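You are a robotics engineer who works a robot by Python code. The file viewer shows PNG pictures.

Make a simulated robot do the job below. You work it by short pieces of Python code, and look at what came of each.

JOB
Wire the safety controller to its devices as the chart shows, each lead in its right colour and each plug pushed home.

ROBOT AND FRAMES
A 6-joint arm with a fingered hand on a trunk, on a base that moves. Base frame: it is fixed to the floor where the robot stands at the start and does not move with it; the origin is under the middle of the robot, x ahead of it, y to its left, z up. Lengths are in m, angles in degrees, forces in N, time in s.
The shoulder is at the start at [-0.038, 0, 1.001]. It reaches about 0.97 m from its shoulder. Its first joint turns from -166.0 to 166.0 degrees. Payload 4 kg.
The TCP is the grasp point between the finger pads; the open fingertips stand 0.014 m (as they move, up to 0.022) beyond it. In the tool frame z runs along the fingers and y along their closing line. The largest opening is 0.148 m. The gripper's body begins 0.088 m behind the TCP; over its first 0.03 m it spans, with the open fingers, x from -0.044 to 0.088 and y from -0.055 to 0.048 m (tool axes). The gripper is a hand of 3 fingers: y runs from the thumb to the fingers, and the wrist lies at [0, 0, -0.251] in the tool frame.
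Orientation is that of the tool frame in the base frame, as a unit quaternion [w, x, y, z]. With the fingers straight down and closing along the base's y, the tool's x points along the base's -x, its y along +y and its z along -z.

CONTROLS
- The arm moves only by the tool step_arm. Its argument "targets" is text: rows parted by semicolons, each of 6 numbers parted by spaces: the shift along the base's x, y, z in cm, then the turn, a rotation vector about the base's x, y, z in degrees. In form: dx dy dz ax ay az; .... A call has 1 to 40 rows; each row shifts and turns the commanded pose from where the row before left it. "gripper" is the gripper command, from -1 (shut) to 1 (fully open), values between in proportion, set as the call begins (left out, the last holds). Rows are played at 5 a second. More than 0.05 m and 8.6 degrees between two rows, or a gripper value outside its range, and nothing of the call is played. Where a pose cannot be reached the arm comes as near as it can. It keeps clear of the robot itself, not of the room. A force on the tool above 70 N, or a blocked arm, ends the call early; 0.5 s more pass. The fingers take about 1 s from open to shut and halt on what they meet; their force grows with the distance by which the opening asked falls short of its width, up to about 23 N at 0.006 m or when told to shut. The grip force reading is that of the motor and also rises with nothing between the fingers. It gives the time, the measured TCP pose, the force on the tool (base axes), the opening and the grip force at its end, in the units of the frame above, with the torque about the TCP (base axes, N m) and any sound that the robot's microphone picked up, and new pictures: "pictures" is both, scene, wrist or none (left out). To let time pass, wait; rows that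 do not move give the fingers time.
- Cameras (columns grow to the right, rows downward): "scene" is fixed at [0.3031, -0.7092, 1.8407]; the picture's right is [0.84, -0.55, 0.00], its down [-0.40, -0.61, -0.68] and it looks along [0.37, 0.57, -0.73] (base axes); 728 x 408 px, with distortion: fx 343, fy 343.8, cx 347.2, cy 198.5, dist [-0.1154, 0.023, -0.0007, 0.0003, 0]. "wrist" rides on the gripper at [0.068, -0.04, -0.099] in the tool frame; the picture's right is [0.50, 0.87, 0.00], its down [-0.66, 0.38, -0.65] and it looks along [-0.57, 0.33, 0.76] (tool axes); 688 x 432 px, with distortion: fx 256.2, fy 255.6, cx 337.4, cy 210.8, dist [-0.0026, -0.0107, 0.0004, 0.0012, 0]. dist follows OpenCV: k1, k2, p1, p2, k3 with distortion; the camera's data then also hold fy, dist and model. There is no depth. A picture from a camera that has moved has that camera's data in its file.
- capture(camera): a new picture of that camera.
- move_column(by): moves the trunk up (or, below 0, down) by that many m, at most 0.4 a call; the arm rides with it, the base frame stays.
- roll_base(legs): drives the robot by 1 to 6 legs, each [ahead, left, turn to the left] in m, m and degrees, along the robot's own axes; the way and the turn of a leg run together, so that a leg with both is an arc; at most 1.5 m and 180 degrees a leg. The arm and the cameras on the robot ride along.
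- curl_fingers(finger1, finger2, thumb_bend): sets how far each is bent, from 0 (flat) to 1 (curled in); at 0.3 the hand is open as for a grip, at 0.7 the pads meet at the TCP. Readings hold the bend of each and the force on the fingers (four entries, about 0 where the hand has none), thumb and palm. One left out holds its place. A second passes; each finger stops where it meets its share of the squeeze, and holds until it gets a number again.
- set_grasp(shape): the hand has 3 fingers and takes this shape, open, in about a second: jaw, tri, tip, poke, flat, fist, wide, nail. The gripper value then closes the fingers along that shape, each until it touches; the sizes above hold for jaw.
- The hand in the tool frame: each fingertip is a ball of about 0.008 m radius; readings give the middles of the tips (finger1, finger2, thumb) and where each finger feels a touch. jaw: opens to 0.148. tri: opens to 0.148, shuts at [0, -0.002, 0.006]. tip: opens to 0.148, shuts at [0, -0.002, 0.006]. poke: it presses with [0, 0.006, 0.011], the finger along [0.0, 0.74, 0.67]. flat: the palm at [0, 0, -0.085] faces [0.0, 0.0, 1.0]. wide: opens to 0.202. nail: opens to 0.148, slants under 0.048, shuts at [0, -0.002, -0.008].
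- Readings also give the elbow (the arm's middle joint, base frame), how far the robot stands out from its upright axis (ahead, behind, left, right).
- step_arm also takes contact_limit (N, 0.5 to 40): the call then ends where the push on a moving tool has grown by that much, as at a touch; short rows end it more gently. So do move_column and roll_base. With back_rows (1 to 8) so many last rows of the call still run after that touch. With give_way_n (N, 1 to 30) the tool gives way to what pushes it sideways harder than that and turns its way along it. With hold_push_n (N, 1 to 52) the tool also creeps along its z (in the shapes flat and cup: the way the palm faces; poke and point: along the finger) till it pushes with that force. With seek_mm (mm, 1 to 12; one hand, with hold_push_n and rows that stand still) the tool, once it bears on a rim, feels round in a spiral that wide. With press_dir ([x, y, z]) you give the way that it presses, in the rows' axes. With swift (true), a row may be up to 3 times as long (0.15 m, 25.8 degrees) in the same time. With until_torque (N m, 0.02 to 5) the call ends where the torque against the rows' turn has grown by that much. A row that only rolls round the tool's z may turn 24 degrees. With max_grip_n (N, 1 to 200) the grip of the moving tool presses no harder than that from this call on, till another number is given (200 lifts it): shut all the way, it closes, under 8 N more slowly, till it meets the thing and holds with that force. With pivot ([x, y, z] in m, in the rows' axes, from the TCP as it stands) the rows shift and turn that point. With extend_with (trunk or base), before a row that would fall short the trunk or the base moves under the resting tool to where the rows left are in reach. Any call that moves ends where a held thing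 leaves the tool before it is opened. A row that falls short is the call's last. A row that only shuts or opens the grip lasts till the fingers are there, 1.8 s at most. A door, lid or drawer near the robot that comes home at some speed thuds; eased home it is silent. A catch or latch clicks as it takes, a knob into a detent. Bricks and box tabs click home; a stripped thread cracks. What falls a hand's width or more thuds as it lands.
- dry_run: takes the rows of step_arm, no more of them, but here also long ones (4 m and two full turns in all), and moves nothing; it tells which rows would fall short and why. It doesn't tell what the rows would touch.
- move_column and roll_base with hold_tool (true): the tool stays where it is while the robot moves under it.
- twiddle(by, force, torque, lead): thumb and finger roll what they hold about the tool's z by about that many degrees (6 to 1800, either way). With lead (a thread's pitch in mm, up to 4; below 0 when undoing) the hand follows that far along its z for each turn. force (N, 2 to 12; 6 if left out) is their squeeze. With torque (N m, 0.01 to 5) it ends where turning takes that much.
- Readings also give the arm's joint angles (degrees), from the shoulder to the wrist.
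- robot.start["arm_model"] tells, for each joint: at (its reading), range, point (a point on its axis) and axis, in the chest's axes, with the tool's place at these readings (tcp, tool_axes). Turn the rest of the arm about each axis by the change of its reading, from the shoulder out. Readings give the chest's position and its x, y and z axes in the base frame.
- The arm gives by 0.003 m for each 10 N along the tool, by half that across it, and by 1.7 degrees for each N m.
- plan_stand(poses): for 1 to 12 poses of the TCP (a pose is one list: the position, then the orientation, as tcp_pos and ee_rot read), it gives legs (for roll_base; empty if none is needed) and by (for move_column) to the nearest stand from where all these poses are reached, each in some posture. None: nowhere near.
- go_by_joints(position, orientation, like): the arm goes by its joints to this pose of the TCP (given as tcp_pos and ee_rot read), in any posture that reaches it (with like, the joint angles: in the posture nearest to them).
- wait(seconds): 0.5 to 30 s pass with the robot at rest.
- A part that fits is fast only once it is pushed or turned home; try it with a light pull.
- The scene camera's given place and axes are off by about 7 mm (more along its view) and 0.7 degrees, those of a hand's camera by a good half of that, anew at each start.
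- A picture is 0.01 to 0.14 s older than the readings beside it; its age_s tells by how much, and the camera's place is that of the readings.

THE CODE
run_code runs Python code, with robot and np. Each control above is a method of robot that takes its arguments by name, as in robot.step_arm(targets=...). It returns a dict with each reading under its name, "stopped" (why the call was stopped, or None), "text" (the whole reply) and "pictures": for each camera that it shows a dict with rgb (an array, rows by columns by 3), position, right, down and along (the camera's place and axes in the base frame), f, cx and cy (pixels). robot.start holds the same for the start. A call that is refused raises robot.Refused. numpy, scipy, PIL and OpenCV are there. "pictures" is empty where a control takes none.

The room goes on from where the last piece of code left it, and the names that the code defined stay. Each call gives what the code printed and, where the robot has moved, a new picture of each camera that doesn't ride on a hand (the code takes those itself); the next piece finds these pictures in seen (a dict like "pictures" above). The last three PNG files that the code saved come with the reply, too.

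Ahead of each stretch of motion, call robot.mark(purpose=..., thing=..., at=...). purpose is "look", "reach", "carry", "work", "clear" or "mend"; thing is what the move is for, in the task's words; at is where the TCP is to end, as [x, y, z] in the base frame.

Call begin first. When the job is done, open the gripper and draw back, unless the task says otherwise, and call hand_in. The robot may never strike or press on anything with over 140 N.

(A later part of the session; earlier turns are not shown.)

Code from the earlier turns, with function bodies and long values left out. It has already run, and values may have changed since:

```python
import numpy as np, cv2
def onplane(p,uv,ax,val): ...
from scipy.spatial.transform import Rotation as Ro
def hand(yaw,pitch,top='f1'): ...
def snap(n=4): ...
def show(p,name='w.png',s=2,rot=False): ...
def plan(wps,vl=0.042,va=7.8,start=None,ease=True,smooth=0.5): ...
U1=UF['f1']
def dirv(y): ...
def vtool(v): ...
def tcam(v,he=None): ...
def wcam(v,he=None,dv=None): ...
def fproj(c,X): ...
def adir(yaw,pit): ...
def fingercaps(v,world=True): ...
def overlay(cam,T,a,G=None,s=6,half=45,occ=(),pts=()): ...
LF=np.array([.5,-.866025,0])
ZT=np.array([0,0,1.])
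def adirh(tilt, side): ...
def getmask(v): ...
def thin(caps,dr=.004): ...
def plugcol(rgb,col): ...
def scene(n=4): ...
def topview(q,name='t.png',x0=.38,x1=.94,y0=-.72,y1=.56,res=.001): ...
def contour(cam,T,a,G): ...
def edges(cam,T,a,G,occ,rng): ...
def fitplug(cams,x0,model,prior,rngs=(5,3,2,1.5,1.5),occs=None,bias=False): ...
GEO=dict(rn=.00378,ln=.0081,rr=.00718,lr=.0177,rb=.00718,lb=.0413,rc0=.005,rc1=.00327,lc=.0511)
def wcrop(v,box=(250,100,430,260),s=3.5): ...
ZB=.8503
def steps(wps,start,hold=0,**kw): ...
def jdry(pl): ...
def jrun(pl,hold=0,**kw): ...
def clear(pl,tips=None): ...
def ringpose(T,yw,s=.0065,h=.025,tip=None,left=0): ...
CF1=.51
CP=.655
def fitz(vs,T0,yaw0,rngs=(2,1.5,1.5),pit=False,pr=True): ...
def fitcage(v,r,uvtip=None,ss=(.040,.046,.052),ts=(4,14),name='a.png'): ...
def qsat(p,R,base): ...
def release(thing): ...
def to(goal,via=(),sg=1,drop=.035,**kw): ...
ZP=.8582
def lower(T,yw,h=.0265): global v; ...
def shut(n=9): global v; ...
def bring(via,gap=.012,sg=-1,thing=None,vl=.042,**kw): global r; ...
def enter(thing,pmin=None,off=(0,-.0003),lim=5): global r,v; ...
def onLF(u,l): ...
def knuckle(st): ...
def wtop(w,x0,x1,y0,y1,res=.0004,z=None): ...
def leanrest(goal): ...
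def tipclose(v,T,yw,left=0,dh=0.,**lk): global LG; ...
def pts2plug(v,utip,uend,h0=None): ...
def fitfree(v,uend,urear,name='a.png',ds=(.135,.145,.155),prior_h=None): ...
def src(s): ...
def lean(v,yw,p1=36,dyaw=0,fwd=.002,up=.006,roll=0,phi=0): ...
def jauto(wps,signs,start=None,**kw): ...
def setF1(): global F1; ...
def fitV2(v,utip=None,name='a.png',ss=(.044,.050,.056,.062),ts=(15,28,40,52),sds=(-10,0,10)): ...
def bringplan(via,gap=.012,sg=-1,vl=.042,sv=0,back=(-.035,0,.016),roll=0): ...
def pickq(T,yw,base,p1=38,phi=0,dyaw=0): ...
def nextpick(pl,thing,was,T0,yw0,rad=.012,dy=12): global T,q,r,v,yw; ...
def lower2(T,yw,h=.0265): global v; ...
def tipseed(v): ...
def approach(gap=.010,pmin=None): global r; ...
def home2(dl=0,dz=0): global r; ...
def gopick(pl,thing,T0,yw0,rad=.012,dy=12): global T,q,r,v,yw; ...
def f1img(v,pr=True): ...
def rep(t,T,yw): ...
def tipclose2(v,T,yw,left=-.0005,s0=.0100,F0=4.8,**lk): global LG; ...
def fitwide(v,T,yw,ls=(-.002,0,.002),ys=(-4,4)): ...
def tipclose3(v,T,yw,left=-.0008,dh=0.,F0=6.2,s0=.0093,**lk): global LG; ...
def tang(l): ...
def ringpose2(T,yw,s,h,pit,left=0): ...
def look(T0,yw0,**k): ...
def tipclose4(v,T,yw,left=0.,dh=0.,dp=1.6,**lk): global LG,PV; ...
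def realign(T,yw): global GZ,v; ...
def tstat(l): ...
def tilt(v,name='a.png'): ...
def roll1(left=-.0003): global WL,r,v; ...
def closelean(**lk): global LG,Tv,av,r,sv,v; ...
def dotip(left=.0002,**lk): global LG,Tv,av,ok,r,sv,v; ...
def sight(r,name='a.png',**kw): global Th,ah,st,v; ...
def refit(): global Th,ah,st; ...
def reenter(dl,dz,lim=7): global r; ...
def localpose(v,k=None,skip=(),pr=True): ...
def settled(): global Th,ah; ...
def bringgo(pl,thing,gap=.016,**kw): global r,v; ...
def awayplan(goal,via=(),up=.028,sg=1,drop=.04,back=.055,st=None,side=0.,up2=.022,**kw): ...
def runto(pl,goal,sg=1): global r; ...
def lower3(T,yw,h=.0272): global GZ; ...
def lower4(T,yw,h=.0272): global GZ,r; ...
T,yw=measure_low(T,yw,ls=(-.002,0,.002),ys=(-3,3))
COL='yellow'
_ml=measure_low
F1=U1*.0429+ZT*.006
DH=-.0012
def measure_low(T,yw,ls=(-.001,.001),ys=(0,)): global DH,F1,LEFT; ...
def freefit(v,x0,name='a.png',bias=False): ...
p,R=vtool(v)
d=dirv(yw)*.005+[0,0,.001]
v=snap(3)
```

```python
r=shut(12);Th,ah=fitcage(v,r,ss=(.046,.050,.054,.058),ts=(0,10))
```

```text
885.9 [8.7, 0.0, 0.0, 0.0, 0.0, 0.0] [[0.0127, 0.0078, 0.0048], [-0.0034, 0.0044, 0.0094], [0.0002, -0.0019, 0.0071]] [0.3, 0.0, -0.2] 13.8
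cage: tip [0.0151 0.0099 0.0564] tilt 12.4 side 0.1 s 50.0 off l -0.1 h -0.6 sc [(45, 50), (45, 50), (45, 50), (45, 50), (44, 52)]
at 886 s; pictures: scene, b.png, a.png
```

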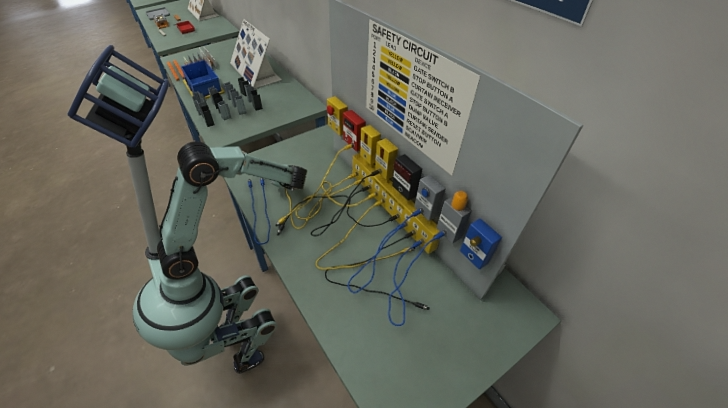

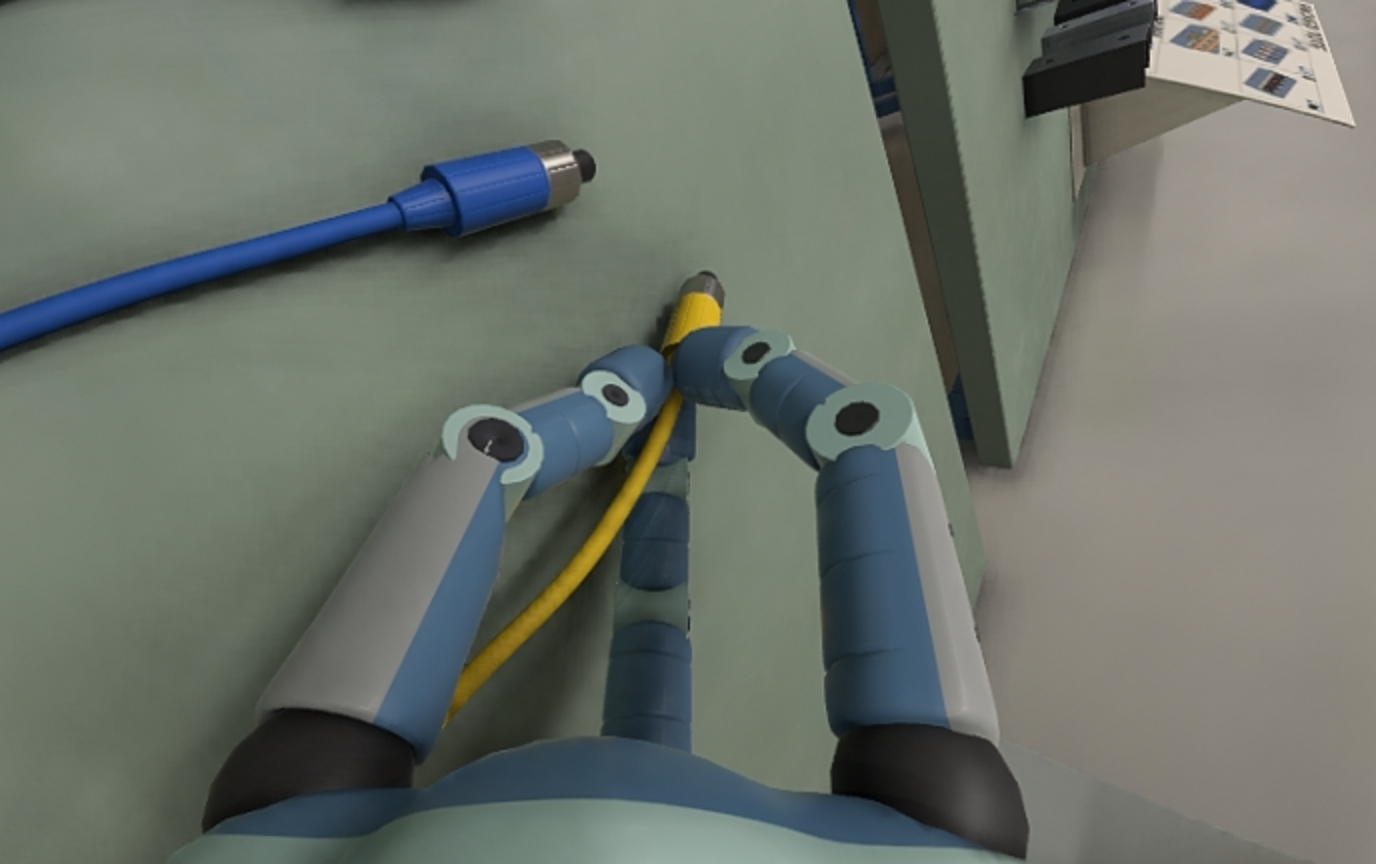

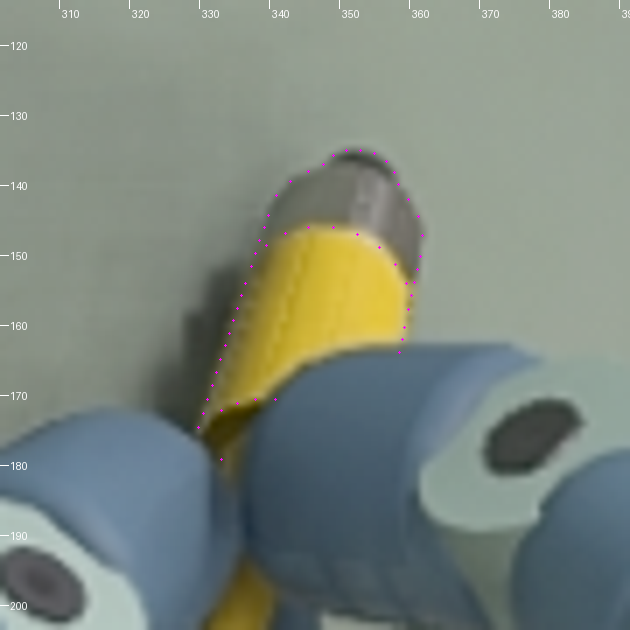

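```python
k='stopA';p,R=vtool(v)
pl=bringplan([list(p+[0.0,.0,.045]),[0.67,0.33,1.01],[0.73,0.325,1.06]],gap=.016,vl=.045,back=(-.035,0,.015))
print([np.round(x[0],3).tolist() for x in pl[0]])
```

```text
rows 16 q end [-26.   2. 106.  56. -34.   8.] J4 [61, 60, 60, 60, 59, 59, 58, 58, 58, 58, 58, 58, 57, 57, 56, 56] J5 [68, 61, 54, 47, 40, 33, 26, 18, 11, 3, -4, -12, -19, -27, -34, -34] J6 range -64.0 8.0 pitch [36, 39, 41, 41, 40, 38, 35, 32, 28, 25, 22, 20, 17, 15, 12, 12]
max x [0.696, 0.691, 0.687, 0.685, 0.685, 0.684, 0.689, 0.701, 0.716, 0.732, 0.749, 0.768, 0.789, 0.809, 0.832, 0.85] 
lowest mm [18, 37, 56, 75, 95, 112, 128, 142, 154, 165, 174, 175, 170, 163, 155, 154]
[[0.64, 0.337, 0.886], [0.64, 0.337, 0.904], [0.642, 0.336, 0.923], [0.647, 0.335, 0.942], [0.654, 0.334, 0.961], [0.66, 0.332, 0.981], [0.668, 0.331, 1.0], [0.68, 0.329, 1.017], [0.695, 0.328, 1.031], [0.711, 0.327, 1.044], [0.728, 0.325, 1.054], [0.747, 0.323, 1.055], [0.768, 0.321, 1.051], [0.789, 0.32, 1.043], [0.812, 0.319, 1.036], [0.83, 0.319, 1.034]]
at 886 s; pictures: scene
```

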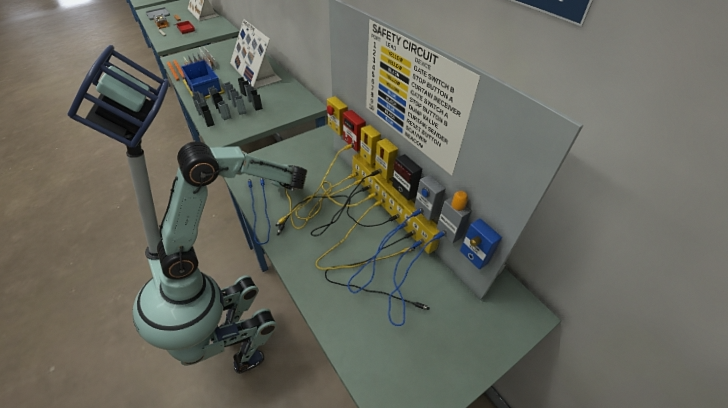

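```python
e=bringgo(pl,'yellow lead to stop button A');q=scene();topview(q,'t.png')
```

```text
moved | t 889.7 None err mm 1.4 deg 0.5 q [-26.6, 2.4, 0.0, 106.5, 56.4, -33.7, 7.9] F [0.0, 0.4, -0.6] ff [8.7, 0.0, 0.1, 0.1, 0.0, 0.0] []
tip tool [0.0155 0.0096 0.056 ] uv [352.6 139.7] tilt 11.9 side 0.5 s 0.0500 pinch-axis l -0.1 h -1.2 sc 43.8 50 bias [-0.02]
holes ['stopA'] shift [-0.4 -1.1  0.2] [ 0.   -0.   -0.01] maxres 1.1
ring shift mm [ 0.08  0.06 -0.1 ] pts [48, 41] score 253
nose rel. hole: in -17.1 left -0.1 up -0.1 mm; axis left 0.4 up -0.7 deg
at 890 s; pictures: scene, b.png, a.png, t.png
```

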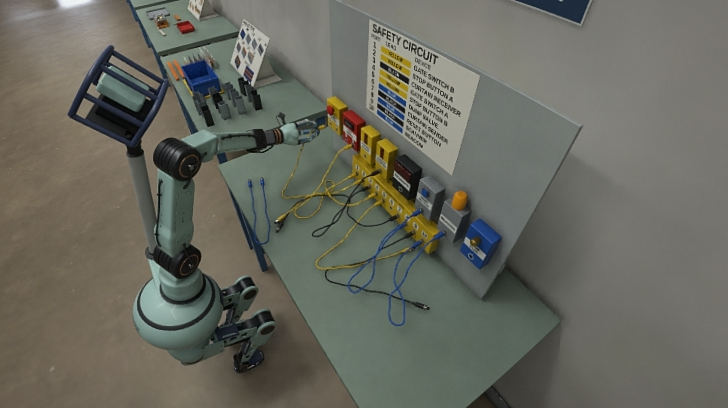

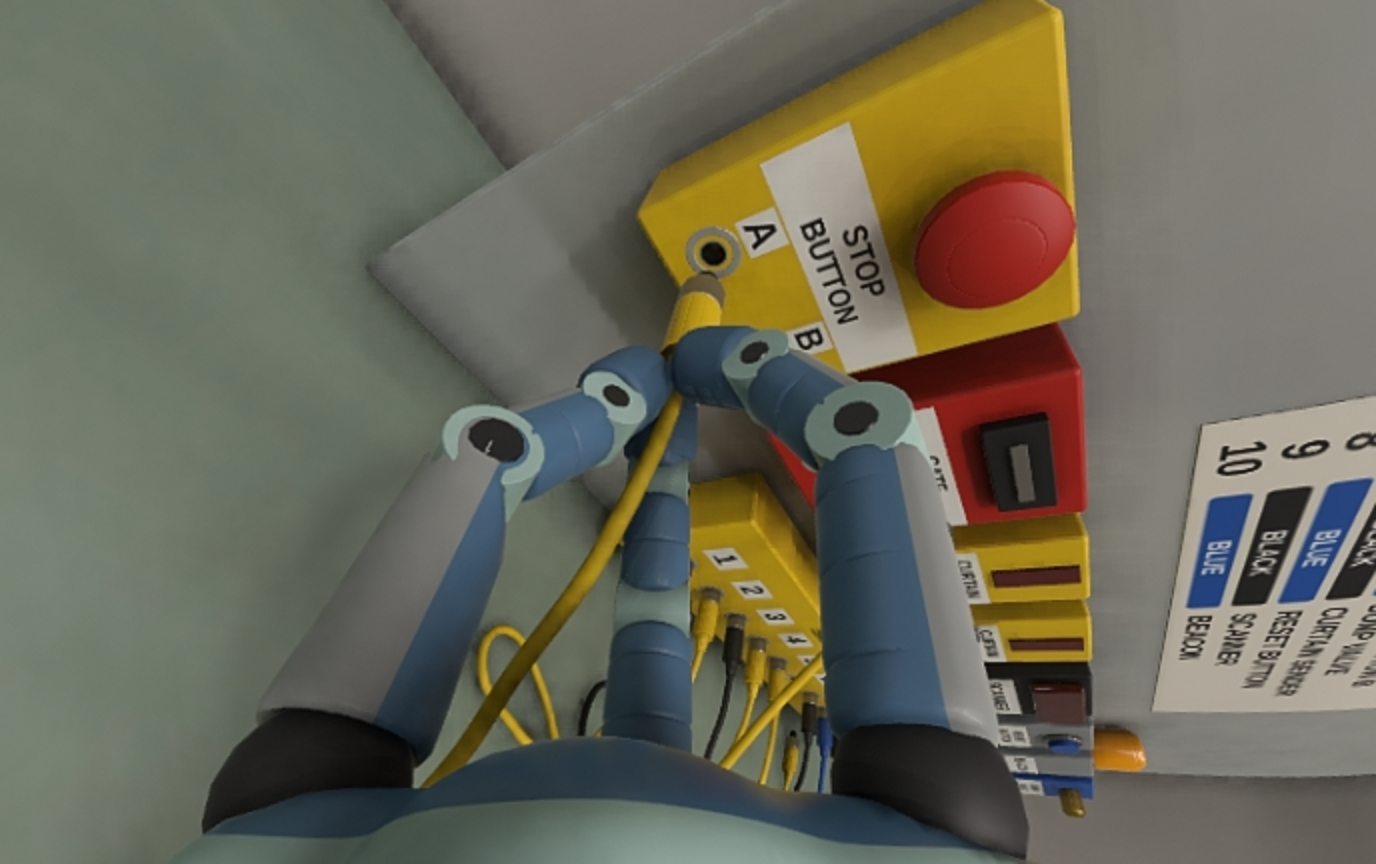

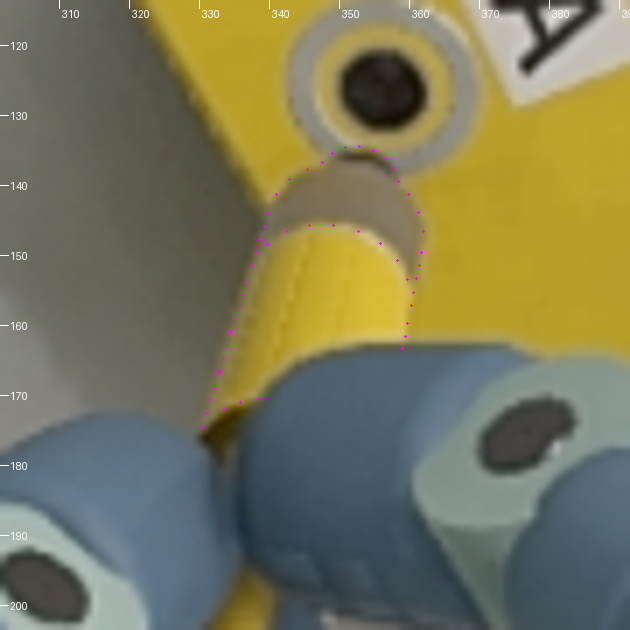

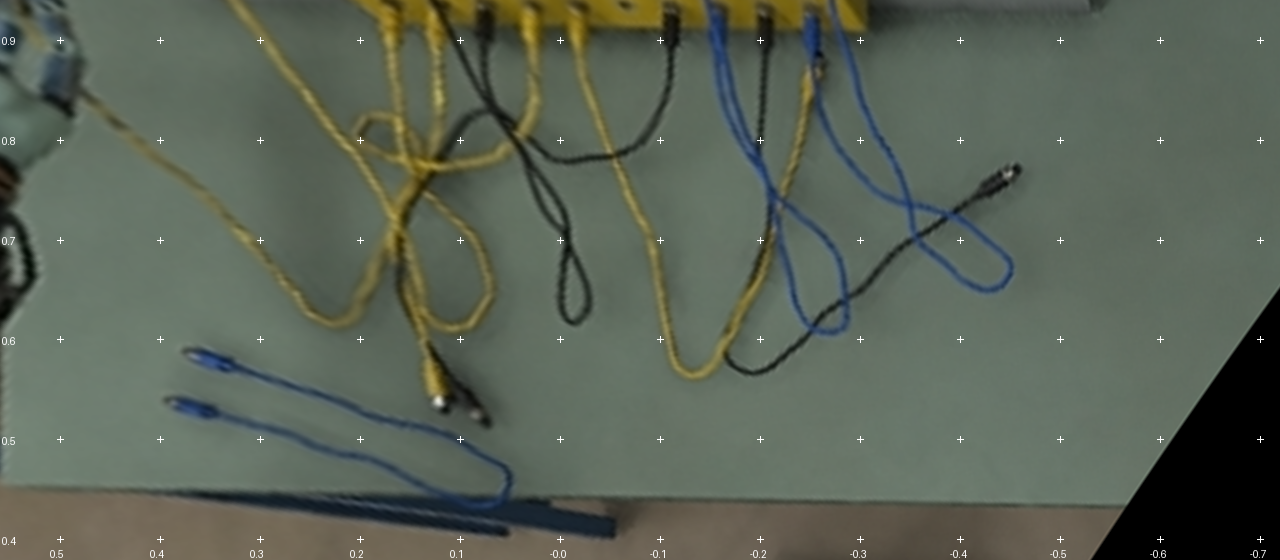

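```python
x_=enter('yellow lead into stop button A',None,off=(0,-.0001),lim=6)
```

```text
push 1 | t 892.0 stop True F [-0.7, 0.3, 0.7] ff [10.2, 0.0, 0.1, 0.0, 0.0, 0.1] []
no holes
nose rel. hole: in 2.3 left 1.3 up -0.1 mm; axis left -0.1 up 0.1 deg
in socket: depth 5.4 left 0.6 up -0.5 mm, axis left 1.3 up 1.3, sc 30.4 n 41
   f1 s 54.2 left 2.7 up 8.7  to face 49.0
   f2 s 52.8 left -2.8 up -7.5  to face 47.2
   th s 54.8 left 4.6 up -7.1  to face 49.4
at 892 s; pictures: scene, a.png
```

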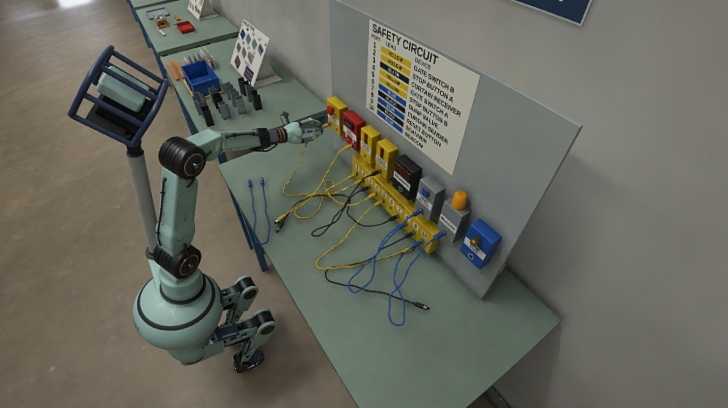

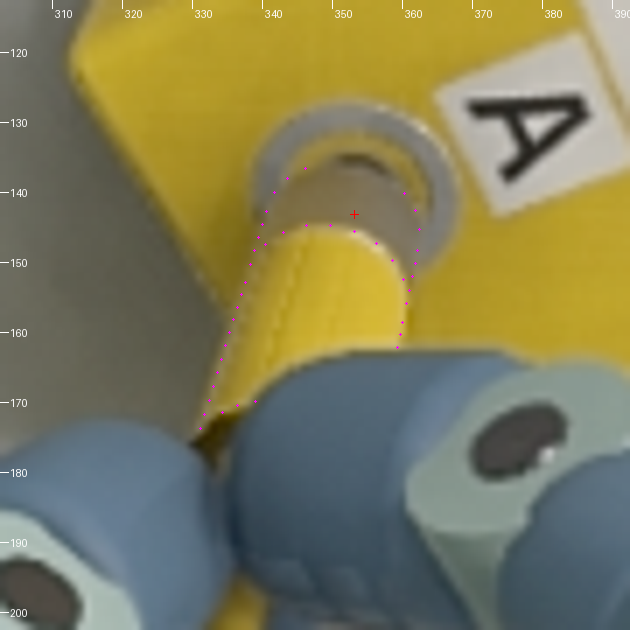

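```python
ok=home2(0,0)
if ok:
    r=release('yellow lead in stop button A');q=scene();topview(q,'t.png');v=snap(3);show(v,'b.png')
```

```text
push 2 | t 893.5 stop True F [-5.6, 0.8, 1.0] ff [12.2, 0.0, 0.1, 0.0, 0.0, 0.1] ['heard: snap']
pull -5.5 mm [4.4, -0.1, 1.2] [9.2, 0.0, 0.1, 0.1, 0.1, 0.0]
no holes
nose rel. hole: in 6.9 left 0.8 up 0.7 mm; axis left -0.1 up 0.1 deg
in socket: depth 11.7 left 0.5 up -0.3 mm, axis left 3.5 up 2.3, sc 30.2 n 41
   f1 s 55.7 left 3.9 up 10.0  to face 44.5
   f2 s 54.8 left -1.6 up -6.3  to face 42.6
   th s 56.5 left 5.8 up -5.8  to face 44.8
HOLDS
opened [0.56, 0.63, 0.64] [-0.6, -0.4, 0.0] [0.0, 0.0, 0.1, 0.0, 0.1, 0.0]
at 896 s; pictures: scene, a.png, t.png, b.png
```

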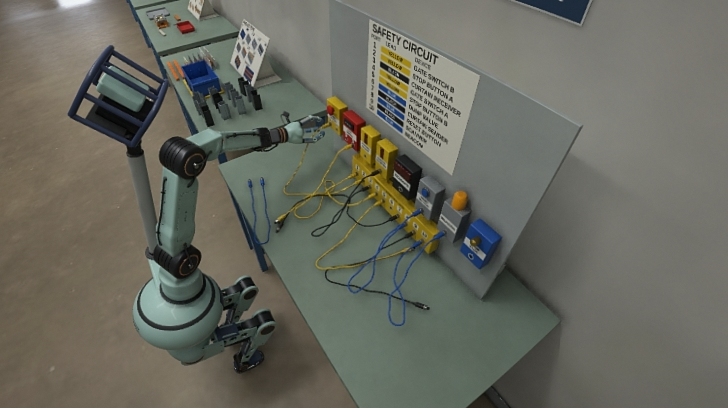

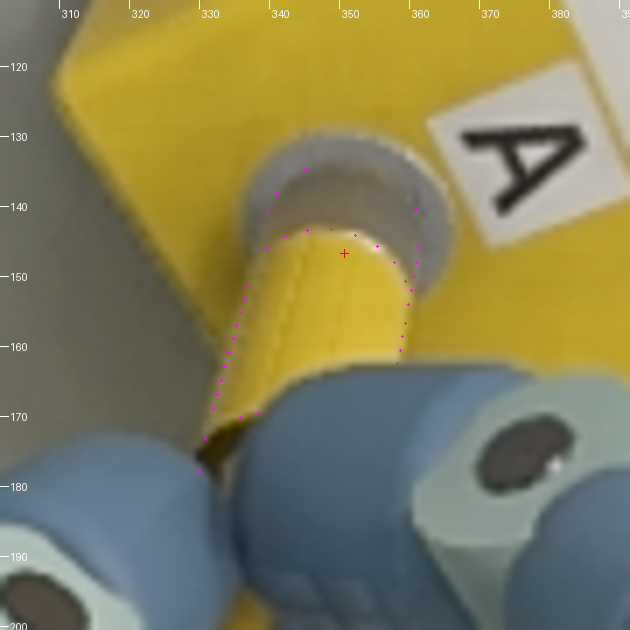

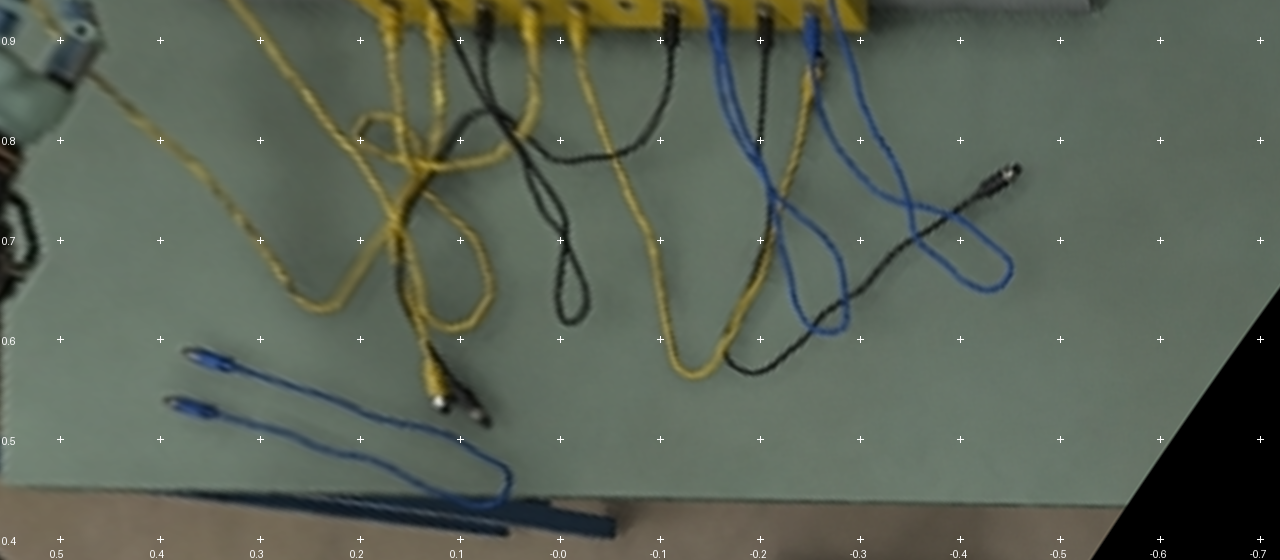

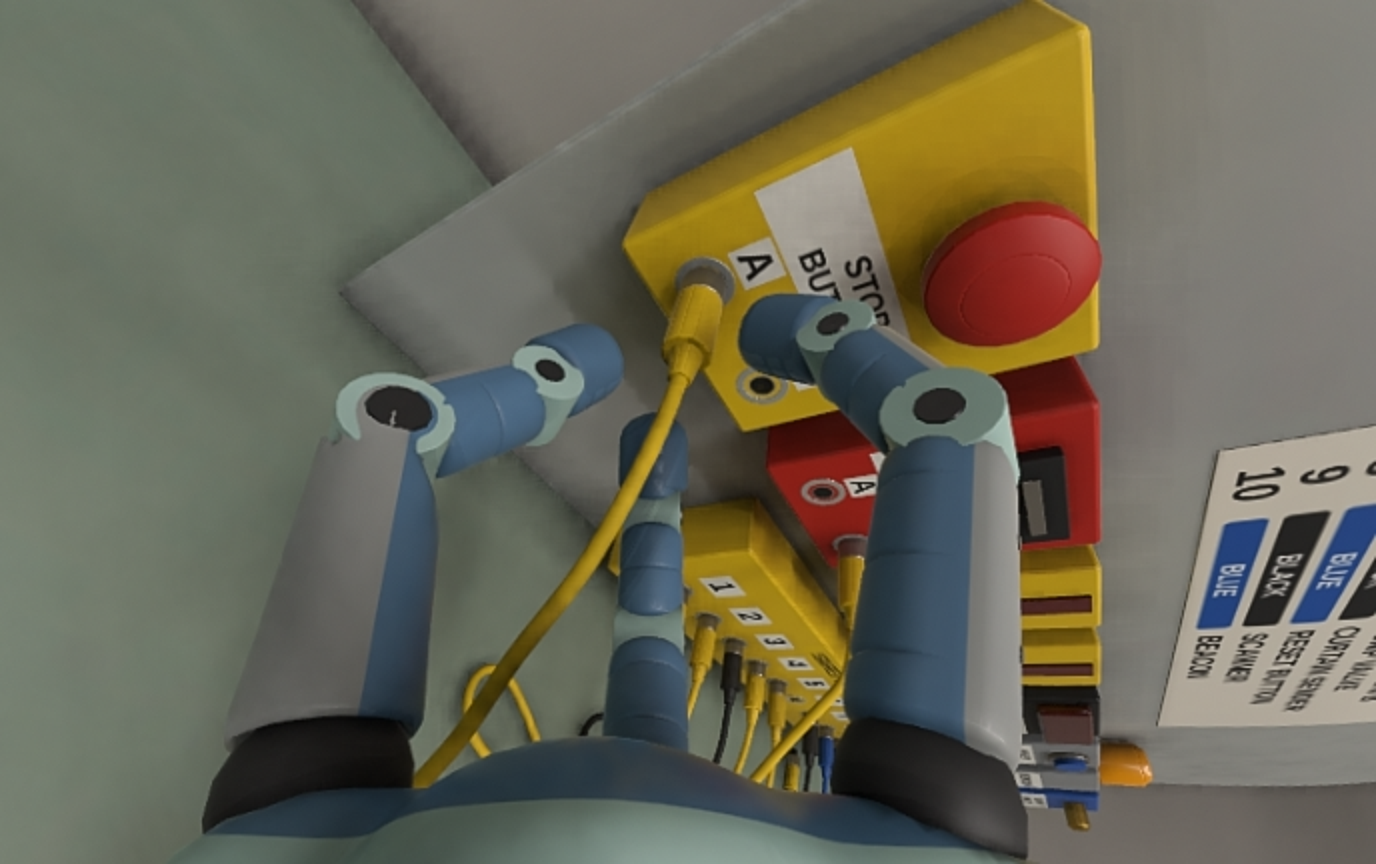

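```python
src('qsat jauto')
print(r['trunk travel left (down, up)'],r['chest position'],r['chest axes'],r['robot x, y, heading'],r['stands out'])
for nm,T0,y0 in(('Y2b',np.array([.53,.12]),195),('K2b',np.array([.515,.07]),215)):
    for by in(-.15,.149,.35,.5):
        print(nm,by,pickq(T0,y0,(.195,by),40,0))
```

```text
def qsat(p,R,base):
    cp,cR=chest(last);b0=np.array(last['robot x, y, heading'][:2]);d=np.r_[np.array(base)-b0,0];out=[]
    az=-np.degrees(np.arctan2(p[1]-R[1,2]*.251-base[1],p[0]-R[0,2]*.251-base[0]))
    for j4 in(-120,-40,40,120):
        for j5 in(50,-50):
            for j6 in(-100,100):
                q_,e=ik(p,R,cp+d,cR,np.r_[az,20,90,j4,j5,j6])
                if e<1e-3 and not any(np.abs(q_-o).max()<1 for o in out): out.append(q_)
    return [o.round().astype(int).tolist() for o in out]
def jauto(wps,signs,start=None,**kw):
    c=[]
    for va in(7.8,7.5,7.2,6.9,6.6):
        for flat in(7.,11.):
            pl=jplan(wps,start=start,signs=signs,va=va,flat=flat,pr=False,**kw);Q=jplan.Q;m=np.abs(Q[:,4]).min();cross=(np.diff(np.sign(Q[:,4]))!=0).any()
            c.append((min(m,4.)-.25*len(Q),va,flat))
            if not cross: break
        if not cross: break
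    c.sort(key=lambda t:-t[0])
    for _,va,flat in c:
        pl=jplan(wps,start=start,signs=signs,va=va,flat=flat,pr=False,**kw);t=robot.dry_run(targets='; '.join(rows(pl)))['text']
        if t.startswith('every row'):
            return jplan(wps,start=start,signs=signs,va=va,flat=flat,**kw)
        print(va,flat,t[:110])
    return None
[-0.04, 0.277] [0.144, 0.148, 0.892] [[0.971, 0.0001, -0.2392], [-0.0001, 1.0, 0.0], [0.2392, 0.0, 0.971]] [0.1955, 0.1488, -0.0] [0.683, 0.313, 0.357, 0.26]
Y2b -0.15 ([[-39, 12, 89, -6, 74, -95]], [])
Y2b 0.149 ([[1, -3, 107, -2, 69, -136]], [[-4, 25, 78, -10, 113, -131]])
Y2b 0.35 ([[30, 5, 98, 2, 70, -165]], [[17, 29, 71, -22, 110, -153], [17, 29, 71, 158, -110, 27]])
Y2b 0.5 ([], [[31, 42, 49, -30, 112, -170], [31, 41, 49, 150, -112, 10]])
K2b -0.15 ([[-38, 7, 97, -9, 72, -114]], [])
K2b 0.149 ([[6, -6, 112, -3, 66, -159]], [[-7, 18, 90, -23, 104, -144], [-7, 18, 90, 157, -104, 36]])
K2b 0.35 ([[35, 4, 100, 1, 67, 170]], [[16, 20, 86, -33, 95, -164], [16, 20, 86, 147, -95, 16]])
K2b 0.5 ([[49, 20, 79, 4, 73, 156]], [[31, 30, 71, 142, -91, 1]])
at 896 s; pictures: none, as the robot has not moved
```

```python
COL='yellow';T0=np.array([.53,.115,ZP]);yw0=198
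goal=ringpose(T0,yw0,s=.009,h=.085)
pl=awayplan(goal,via=[[0.69,0.27,1.095],[0.61,0.17,1.04]],drop=.0,back=.06,up=.028,up2=.02,side=0.)
```

```text
rows 29 q end [   1.   -5.   98.   -2.   80. -139.] J4 [60, 59, 57, 54, 51, 48, 46, 46, 46, 46, 46, 43, 41, 38, 35, 32, 29, 26, 23, 20, 17, 14, 12, 9, 7, 4, 2, -1, -2] J5 [-33, -29, -25, -21, -16, -12, -8, -4, 1, 5, 9, 13, 18, 22, 26, 30, 35, 39, 43, 48, 52, 56, 60, 63, 67, 71, 74, 78, 80] J6 range -139.0 3.0 pitch [12, 12, 13, 13, 14, 16, 17, 19, 20, 21, 23, 25, 27, 30, 33, 37, 40, 44, 48, 52, 57, 62, 67, 72, 77, 83, 88, 85, 82]
max x [0.872, 0.858, 0.843, 0.828, 0.812, 0.796, 0.782, 0.769, 0.756, 0.742, 0.729, 0.717, 0.707, 0.698, 0.689, 0.68, 0.67, 0.661, 0.651, 0.642, 0.637, 0.635, 0.632, 0.629, 0.625, 0.628, 0.633, 0.649, 0.659] 
lowest mm [169, 179, 181, 183, 185, 186, 186, 188, 190, 193, 197, 199, 199, 198, 195, 193, 186, 177, 168, 159, 148, 136, 125, 114, 104, 95, 86, 74, 68]
[[0.846, 0.32, 1.051], [0.833, 0.32, 1.064], [0.818, 0.321, 1.071], [0.803, 0.321, 1.076], [0.789, 0.318, 1.08], [0.774, 0.313, 1.083], [0.76, 0.306, 1.085], [0.746, 0.298, 1.087], [0.731, 0.291, 1.089], [0.717, 0.284, 1.091], [0.703, 0.276, 1.093], [0.69, 0.268, 1.092], [0.68, 0.257, 1.088], [0.67, 0.245, 1.082], [0.661, 0.234, 1.075], [0.652, 0.222, 1.069], [0.642, 0.21, 1.062], [0.633, 0.198, 1.056], [0.623, 0.186, 1.049], [0.614, 0.175, 1.042], [0.608, 0.167, 1.031], [0.604, 0.162, 1.018], [0.6, 0.157, 1.005], [0.596, 0.152, 0.992], [0.592, 0.147, 0.979], [0.589, 0.143, 0.967], [0.585, 0.138, 0.954], [0.582, 0.133, 0.942], [0.58, 0.131, 0.936]]
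at 896 s; pictures: scene
```

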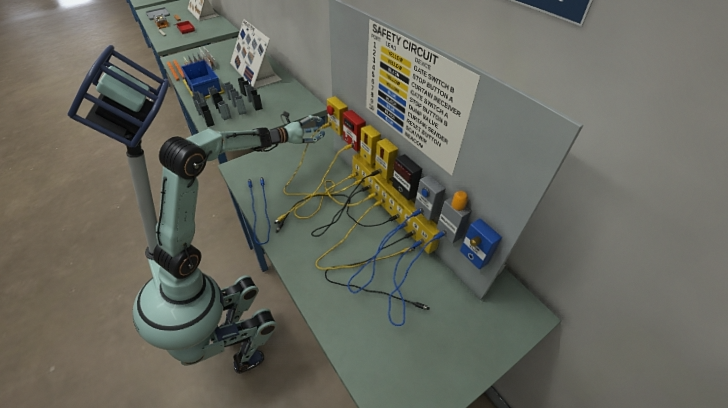

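```python
robot.mark(purpose='reach',thing='yellow lead of port 4',at=list(map(float,goal[0])))
r=runto(pl,goal);setF1();v=snap(3);show(v,'b.png');q=scene();topview(q,'t.png')
```

```text
moved | t 901.9 None err mm 0.9 deg 0.4 q [1.2, -5.3, 0.0, 98.2, -2.2, 79.9, -138.4] F [0.8, -0.2, -0.5] ff [0.0, 0.0, 0.1, 0.1, 0.0, 0.0] []
at 902 s; pictures: scene, b.png, t.png
```

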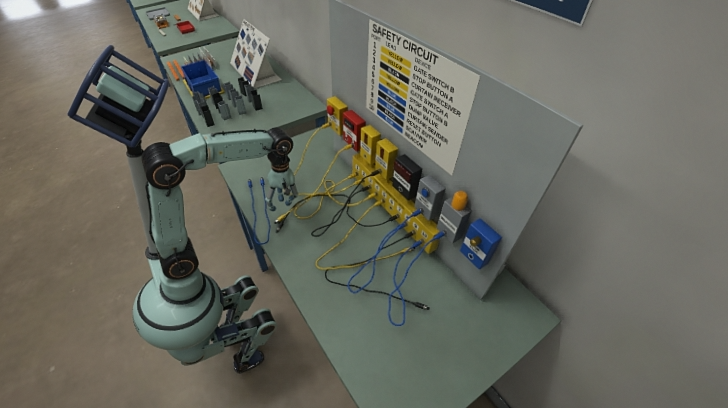

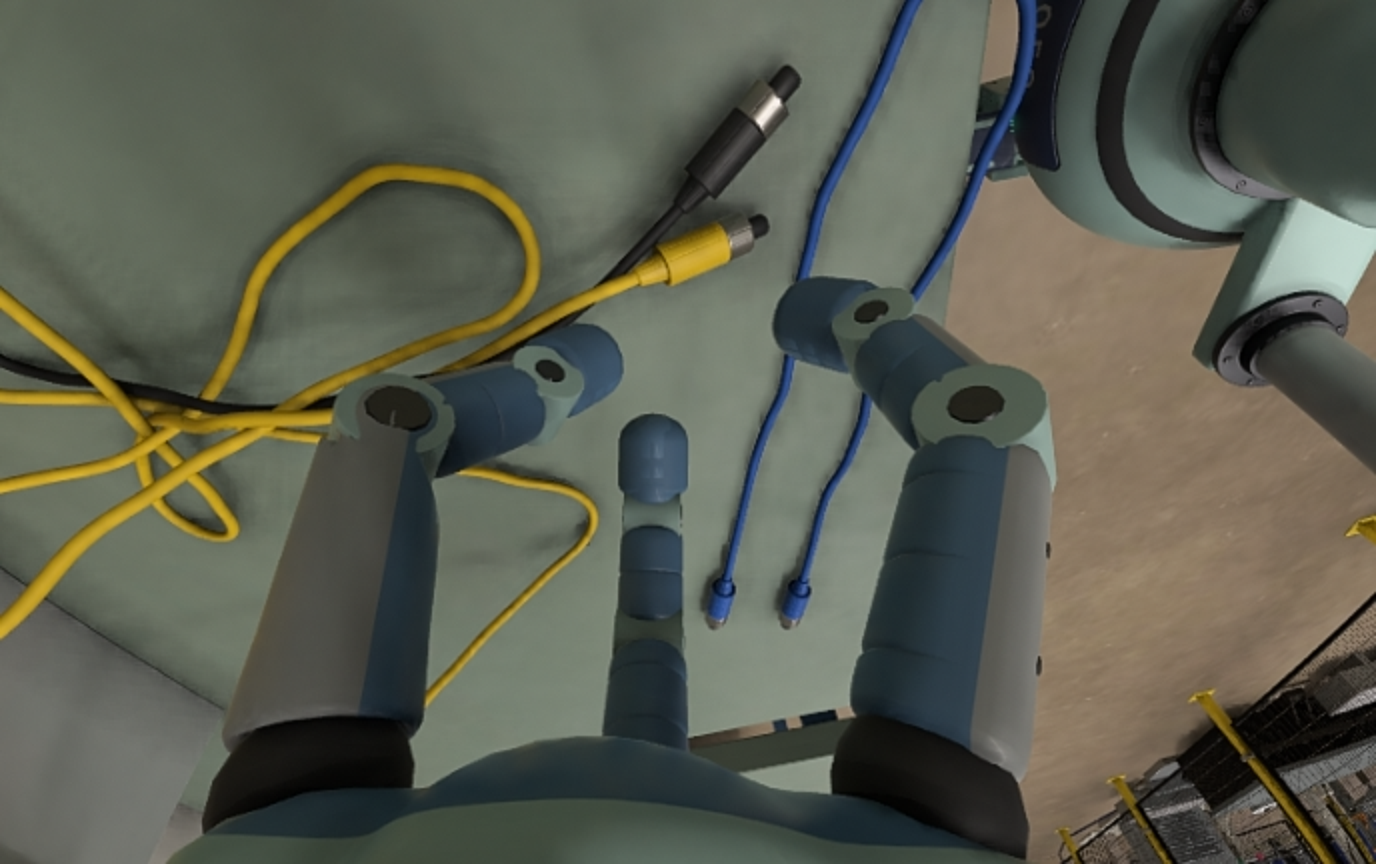

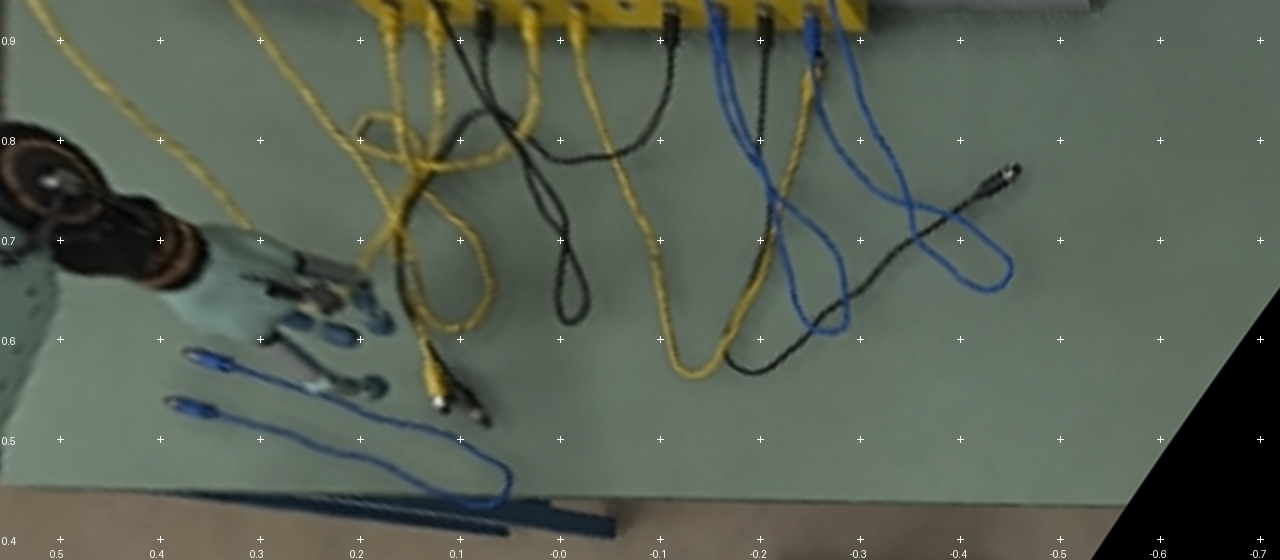

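```python
def fit3d(v,uvt,uvr,hs=(0,.008,.016),ps=(0,-12,-24),name='a.png',sc=2):
    c=wcam(v);c['mask']=getmask(v);c['pmask']=plugcol(v['rgb'],COL).astype(np.float32);o=thin(fingercaps(v),.001);res=[]
    mod=lambda x:(x[:3],adir(x[3],x[4]),GEO)
    for h in hs:
        for p_ in ps:
            a=onplane(c,np.array(uvt)/sc-.5,2,ZP+h);b=onplane(c,np.array(uvr)/sc-.5,2,ZP+h-.0516*np.sin(np.radians(p_)));d=a-b
            try: x,info=fitplug([c],np.r_[a,np.arctan2(d[1],d[0]),np.radians(p_)],mod,lambda x:np.zeros(1),(4,3,2,1.5),[o])
            except Exception: continue
            q_,n_,w=edges(c,*mod(x),o,1.5);e=((fproj(c,contour(c,*mod(x))[0])-q_)*n_).sum(1);res.append(((np.minimum(w*2,1)*np.exp(-.5*(e/.6)**2)).sum(),x))
    res.sort(key=lambda t:-t[0])
    for s,x in res[:4]: print('sc %.1f'%s,x[:3].round(4),'h %.1f yaw %.1f pitch %.1f'%((x[2]-ZB)*1e3,*np.degrees(x[3:])))
    x=res[0][1];Tt,a,_=mod(x);c=dict(c);c['rgb']=(255*(v['rgb']/255.)**.7).astype(np.uint8);overlay(c,Tt,a,s=5,half=55,occ=o).save(name);return x
COL='yellow';xy=fit3d(v,(765,223),(638,276))
COL='black';xk=fit3d(v,(793,72),(680,207),name='c.png')
COL='yellow'
wcrop(v,(40,60,420,300),3.5).save('b.png')
```

```text
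sc 79.1 [0.5286 0.1212 0.8543] h 4.0 yaw -177.7 pitch -18.4
sc 79.1 [0.5286 0.1212 0.8543] h 4.0 yaw 182.2 pitch -18.4
sc 79.1 [0.5286 0.1212 0.8542] h 3.9 yaw -177.7 pitch -18.4
sc 79.1 [0.5286 0.1212 0.8542] h 3.9 yaw 182.3 pitch -18.4
sc 78.6 [0.5152 0.0766 0.8561] h 5.8 yaw -145.5 pitch -6.8
sc 78.6 [0.5152 0.0766 0.8561] h 5.8 yaw -145.5 pitch -6.8
sc 78.6 [0.5152 0.0766 0.8561] h 5.8 yaw -145.5 pitch -6.8
sc 69.4 [0.5153 0.0765 0.857 ] h 6.7 yaw -145.3 pitch -5.8
at 902 s; pictures: a.png, c.png, b.png
```

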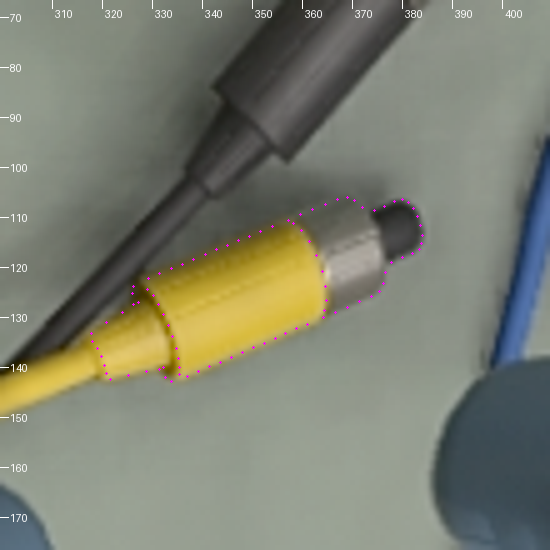

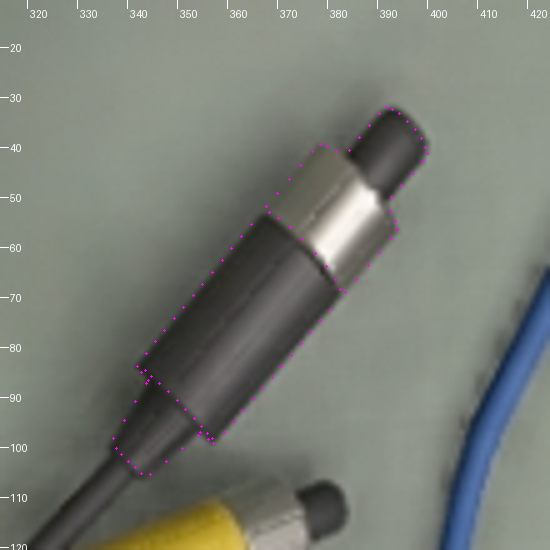

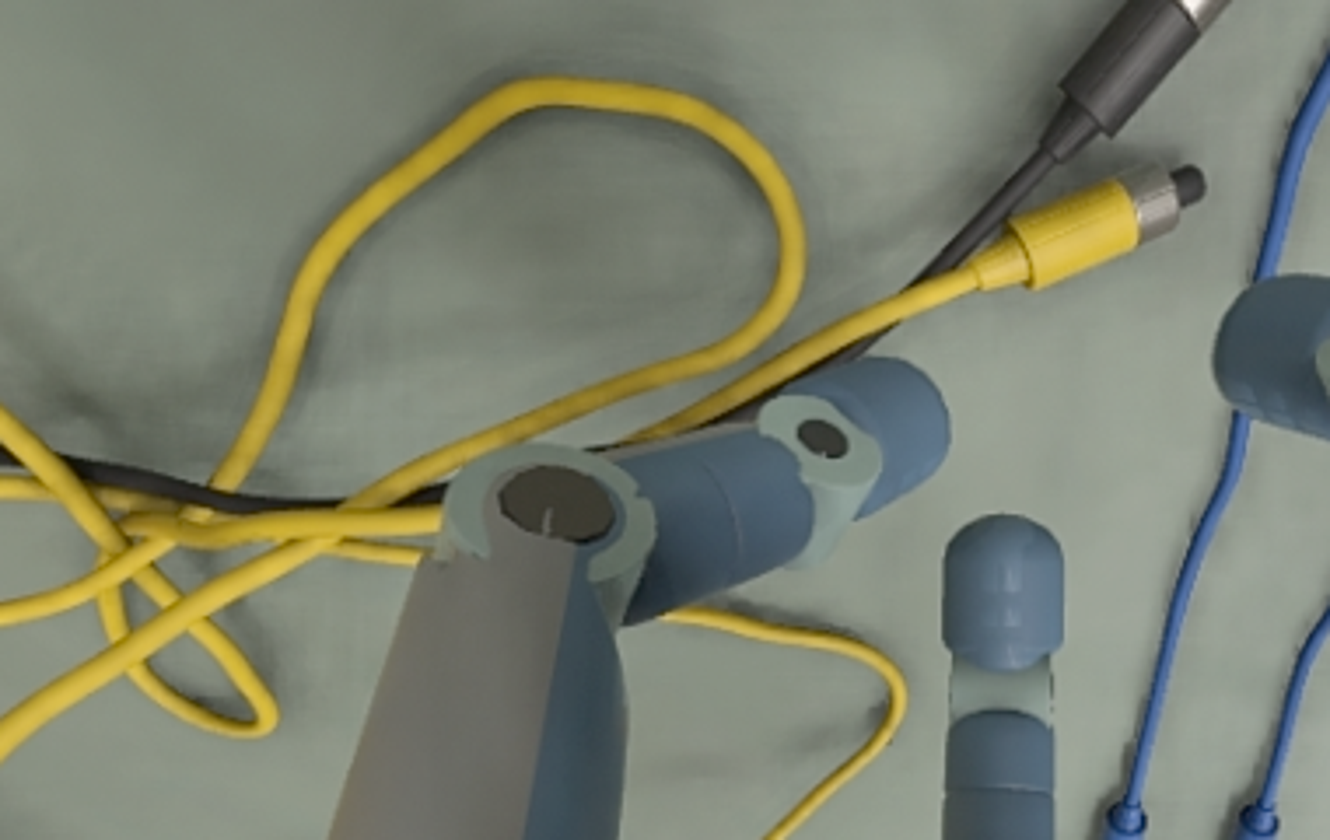

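```python
print(U1,LF,CF1,CP,v['tips'])
for a,b,r_ in fingercaps(v,False): print('U1,LF,z',np.round([a@U1,a@LF,a[2]],4)*1e3,np.round([b@U1,b@LF,b[2]],4)*1e3,r_)
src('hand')
print([ (j['range']) for j in robot.start['arm_model']['joints']] if 'joints' in robot.start['arm_model'] else robot.start['arm_model'])
```

```text
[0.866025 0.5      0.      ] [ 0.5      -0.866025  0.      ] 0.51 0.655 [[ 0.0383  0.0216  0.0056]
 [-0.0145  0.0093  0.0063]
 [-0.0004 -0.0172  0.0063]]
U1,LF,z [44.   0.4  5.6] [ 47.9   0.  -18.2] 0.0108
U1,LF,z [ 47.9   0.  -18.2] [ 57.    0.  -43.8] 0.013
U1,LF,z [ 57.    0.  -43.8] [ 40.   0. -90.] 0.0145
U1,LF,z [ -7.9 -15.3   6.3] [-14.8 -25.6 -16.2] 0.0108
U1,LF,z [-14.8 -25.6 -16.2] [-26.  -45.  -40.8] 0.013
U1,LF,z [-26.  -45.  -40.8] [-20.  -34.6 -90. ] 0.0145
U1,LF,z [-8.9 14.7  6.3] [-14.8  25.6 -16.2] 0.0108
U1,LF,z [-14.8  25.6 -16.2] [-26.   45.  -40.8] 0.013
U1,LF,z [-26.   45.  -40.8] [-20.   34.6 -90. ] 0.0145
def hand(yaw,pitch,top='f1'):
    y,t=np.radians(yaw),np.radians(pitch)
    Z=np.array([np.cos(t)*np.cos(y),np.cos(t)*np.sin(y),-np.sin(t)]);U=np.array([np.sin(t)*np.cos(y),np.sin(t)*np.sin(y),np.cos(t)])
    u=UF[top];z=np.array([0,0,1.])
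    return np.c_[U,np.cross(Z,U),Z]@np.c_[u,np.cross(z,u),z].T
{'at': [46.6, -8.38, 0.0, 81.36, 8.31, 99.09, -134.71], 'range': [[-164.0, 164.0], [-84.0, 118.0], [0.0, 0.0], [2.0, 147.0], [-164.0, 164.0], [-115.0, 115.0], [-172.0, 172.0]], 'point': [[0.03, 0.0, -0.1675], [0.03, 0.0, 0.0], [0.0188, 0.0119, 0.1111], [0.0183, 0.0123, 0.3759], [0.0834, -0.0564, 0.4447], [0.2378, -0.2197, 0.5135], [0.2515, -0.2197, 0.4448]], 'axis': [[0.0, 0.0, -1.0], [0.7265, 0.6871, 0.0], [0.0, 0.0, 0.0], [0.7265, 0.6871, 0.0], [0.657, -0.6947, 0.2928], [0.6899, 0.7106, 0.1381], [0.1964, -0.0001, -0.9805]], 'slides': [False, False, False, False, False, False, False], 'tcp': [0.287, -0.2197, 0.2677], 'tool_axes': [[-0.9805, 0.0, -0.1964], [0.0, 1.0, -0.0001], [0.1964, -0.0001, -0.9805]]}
at 902 s; pictures: none, as the robot has not moved
```

```python
MO=v['tips'][1:].mean(0);print(MO)
def pairpose(xy,h,yaw,pit,M=None,phi=0):
    R=Ro.from_rotvec(dirv(yaw)*np.radians(phi)).as_matrix()@hand(yaw,pit);return np.r_[xy[0],xy[1],ZB+h]-R@(MO if M is None else M),R
Ty=xy[:3].copy();yy=np.degrees(xy[3])%360
g=pairpose(Ty[:2]-dirv(yy)[:2]*.014,.036,yy,64)
print(qsat(*g,(.195,.149)),qsat(*pairpose(Ty[:2]-dirv(yy)[:2]*.045,.04,yy,45),(.195,.149)))
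pl=plan([g],vl=.02,va=6,start=vtool(v));clear(pl,v['tips'])
if jdry(pl):
    robot.mark(purpose='reach',thing='yellow lead of port 4',at=list(map(float,g[0])))
    r=jrun(pl,hold=1);v=snap(3);show(v,'b.png')
    def uvs(x,sc=2):
        c=wcam(v);a=adir(x[3],x[4]);return (fproj(c,x[:3])[0]+.5)*sc,(fproj(c,x[:3]-a*.0516)[0]+.5)*sc
    COL='black';xk=fit3d(v,*uvs(xk),hs=(-.002,0),ps=(-4,-9),name='c.png')
    COL='yellow';xy=fit3d(v,*uvs(xy),hs=(-.004,-.001),ps=(-14,-20))
```

```text
[-0.00745 -0.00395  0.0063 ]
[[3, 3, 98, -2, 91, -125]] [[2, 20, 78, -3, 113, -125]]
max x [0.663, 0.671, 0.679, 0.687, 0.694, 0.697] 
lowest mm [64, 55, 46, 38, 29, 25]
dry: every row is in reach
moved | t 903.5 None err mm 0.8 deg 0.3 q [3.1, 3.0, 0.0, 98.0, -2.0, 91.0, -125.1] F [-0.6, -0.4, -0.4] ff [0.0, 0.0, 0.0, 0.0, 0.0, 0.0] []
sc 57.4 [0.5164 0.0755 0.8571] h 6.8 yaw -145.0 pitch -4.7
sc 57.4 [0.5164 0.0755 0.8571] h 6.8 yaw -145.0 pitch -4.7
sc 57.4 [0.5164 0.0755 0.8571] h 6.8 yaw -145.0 pitch -4.7
sc 57.4 [0.5164 0.0755 0.8571] h 6.8 yaw -145.0 pitch -4.7
sc 14.2 [0.5301 0.123  0.8486] h -1.7 yaw -189.7 pitch -37.1
sc 13.2 [0.5301 0.123  0.8487] h -1.6 yaw -189.5 pitch -36.6
sc 12.2 [0.5301 0.123  0.8486] h -1.7 yaw -189.9 pitch -37.0
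sc 12.2 [0.53   0.123  0.8485] h -1.8 yaw -189.5 pitch -36.6
at 903 s; pictures: scene, b.png, c.png, a.png
```

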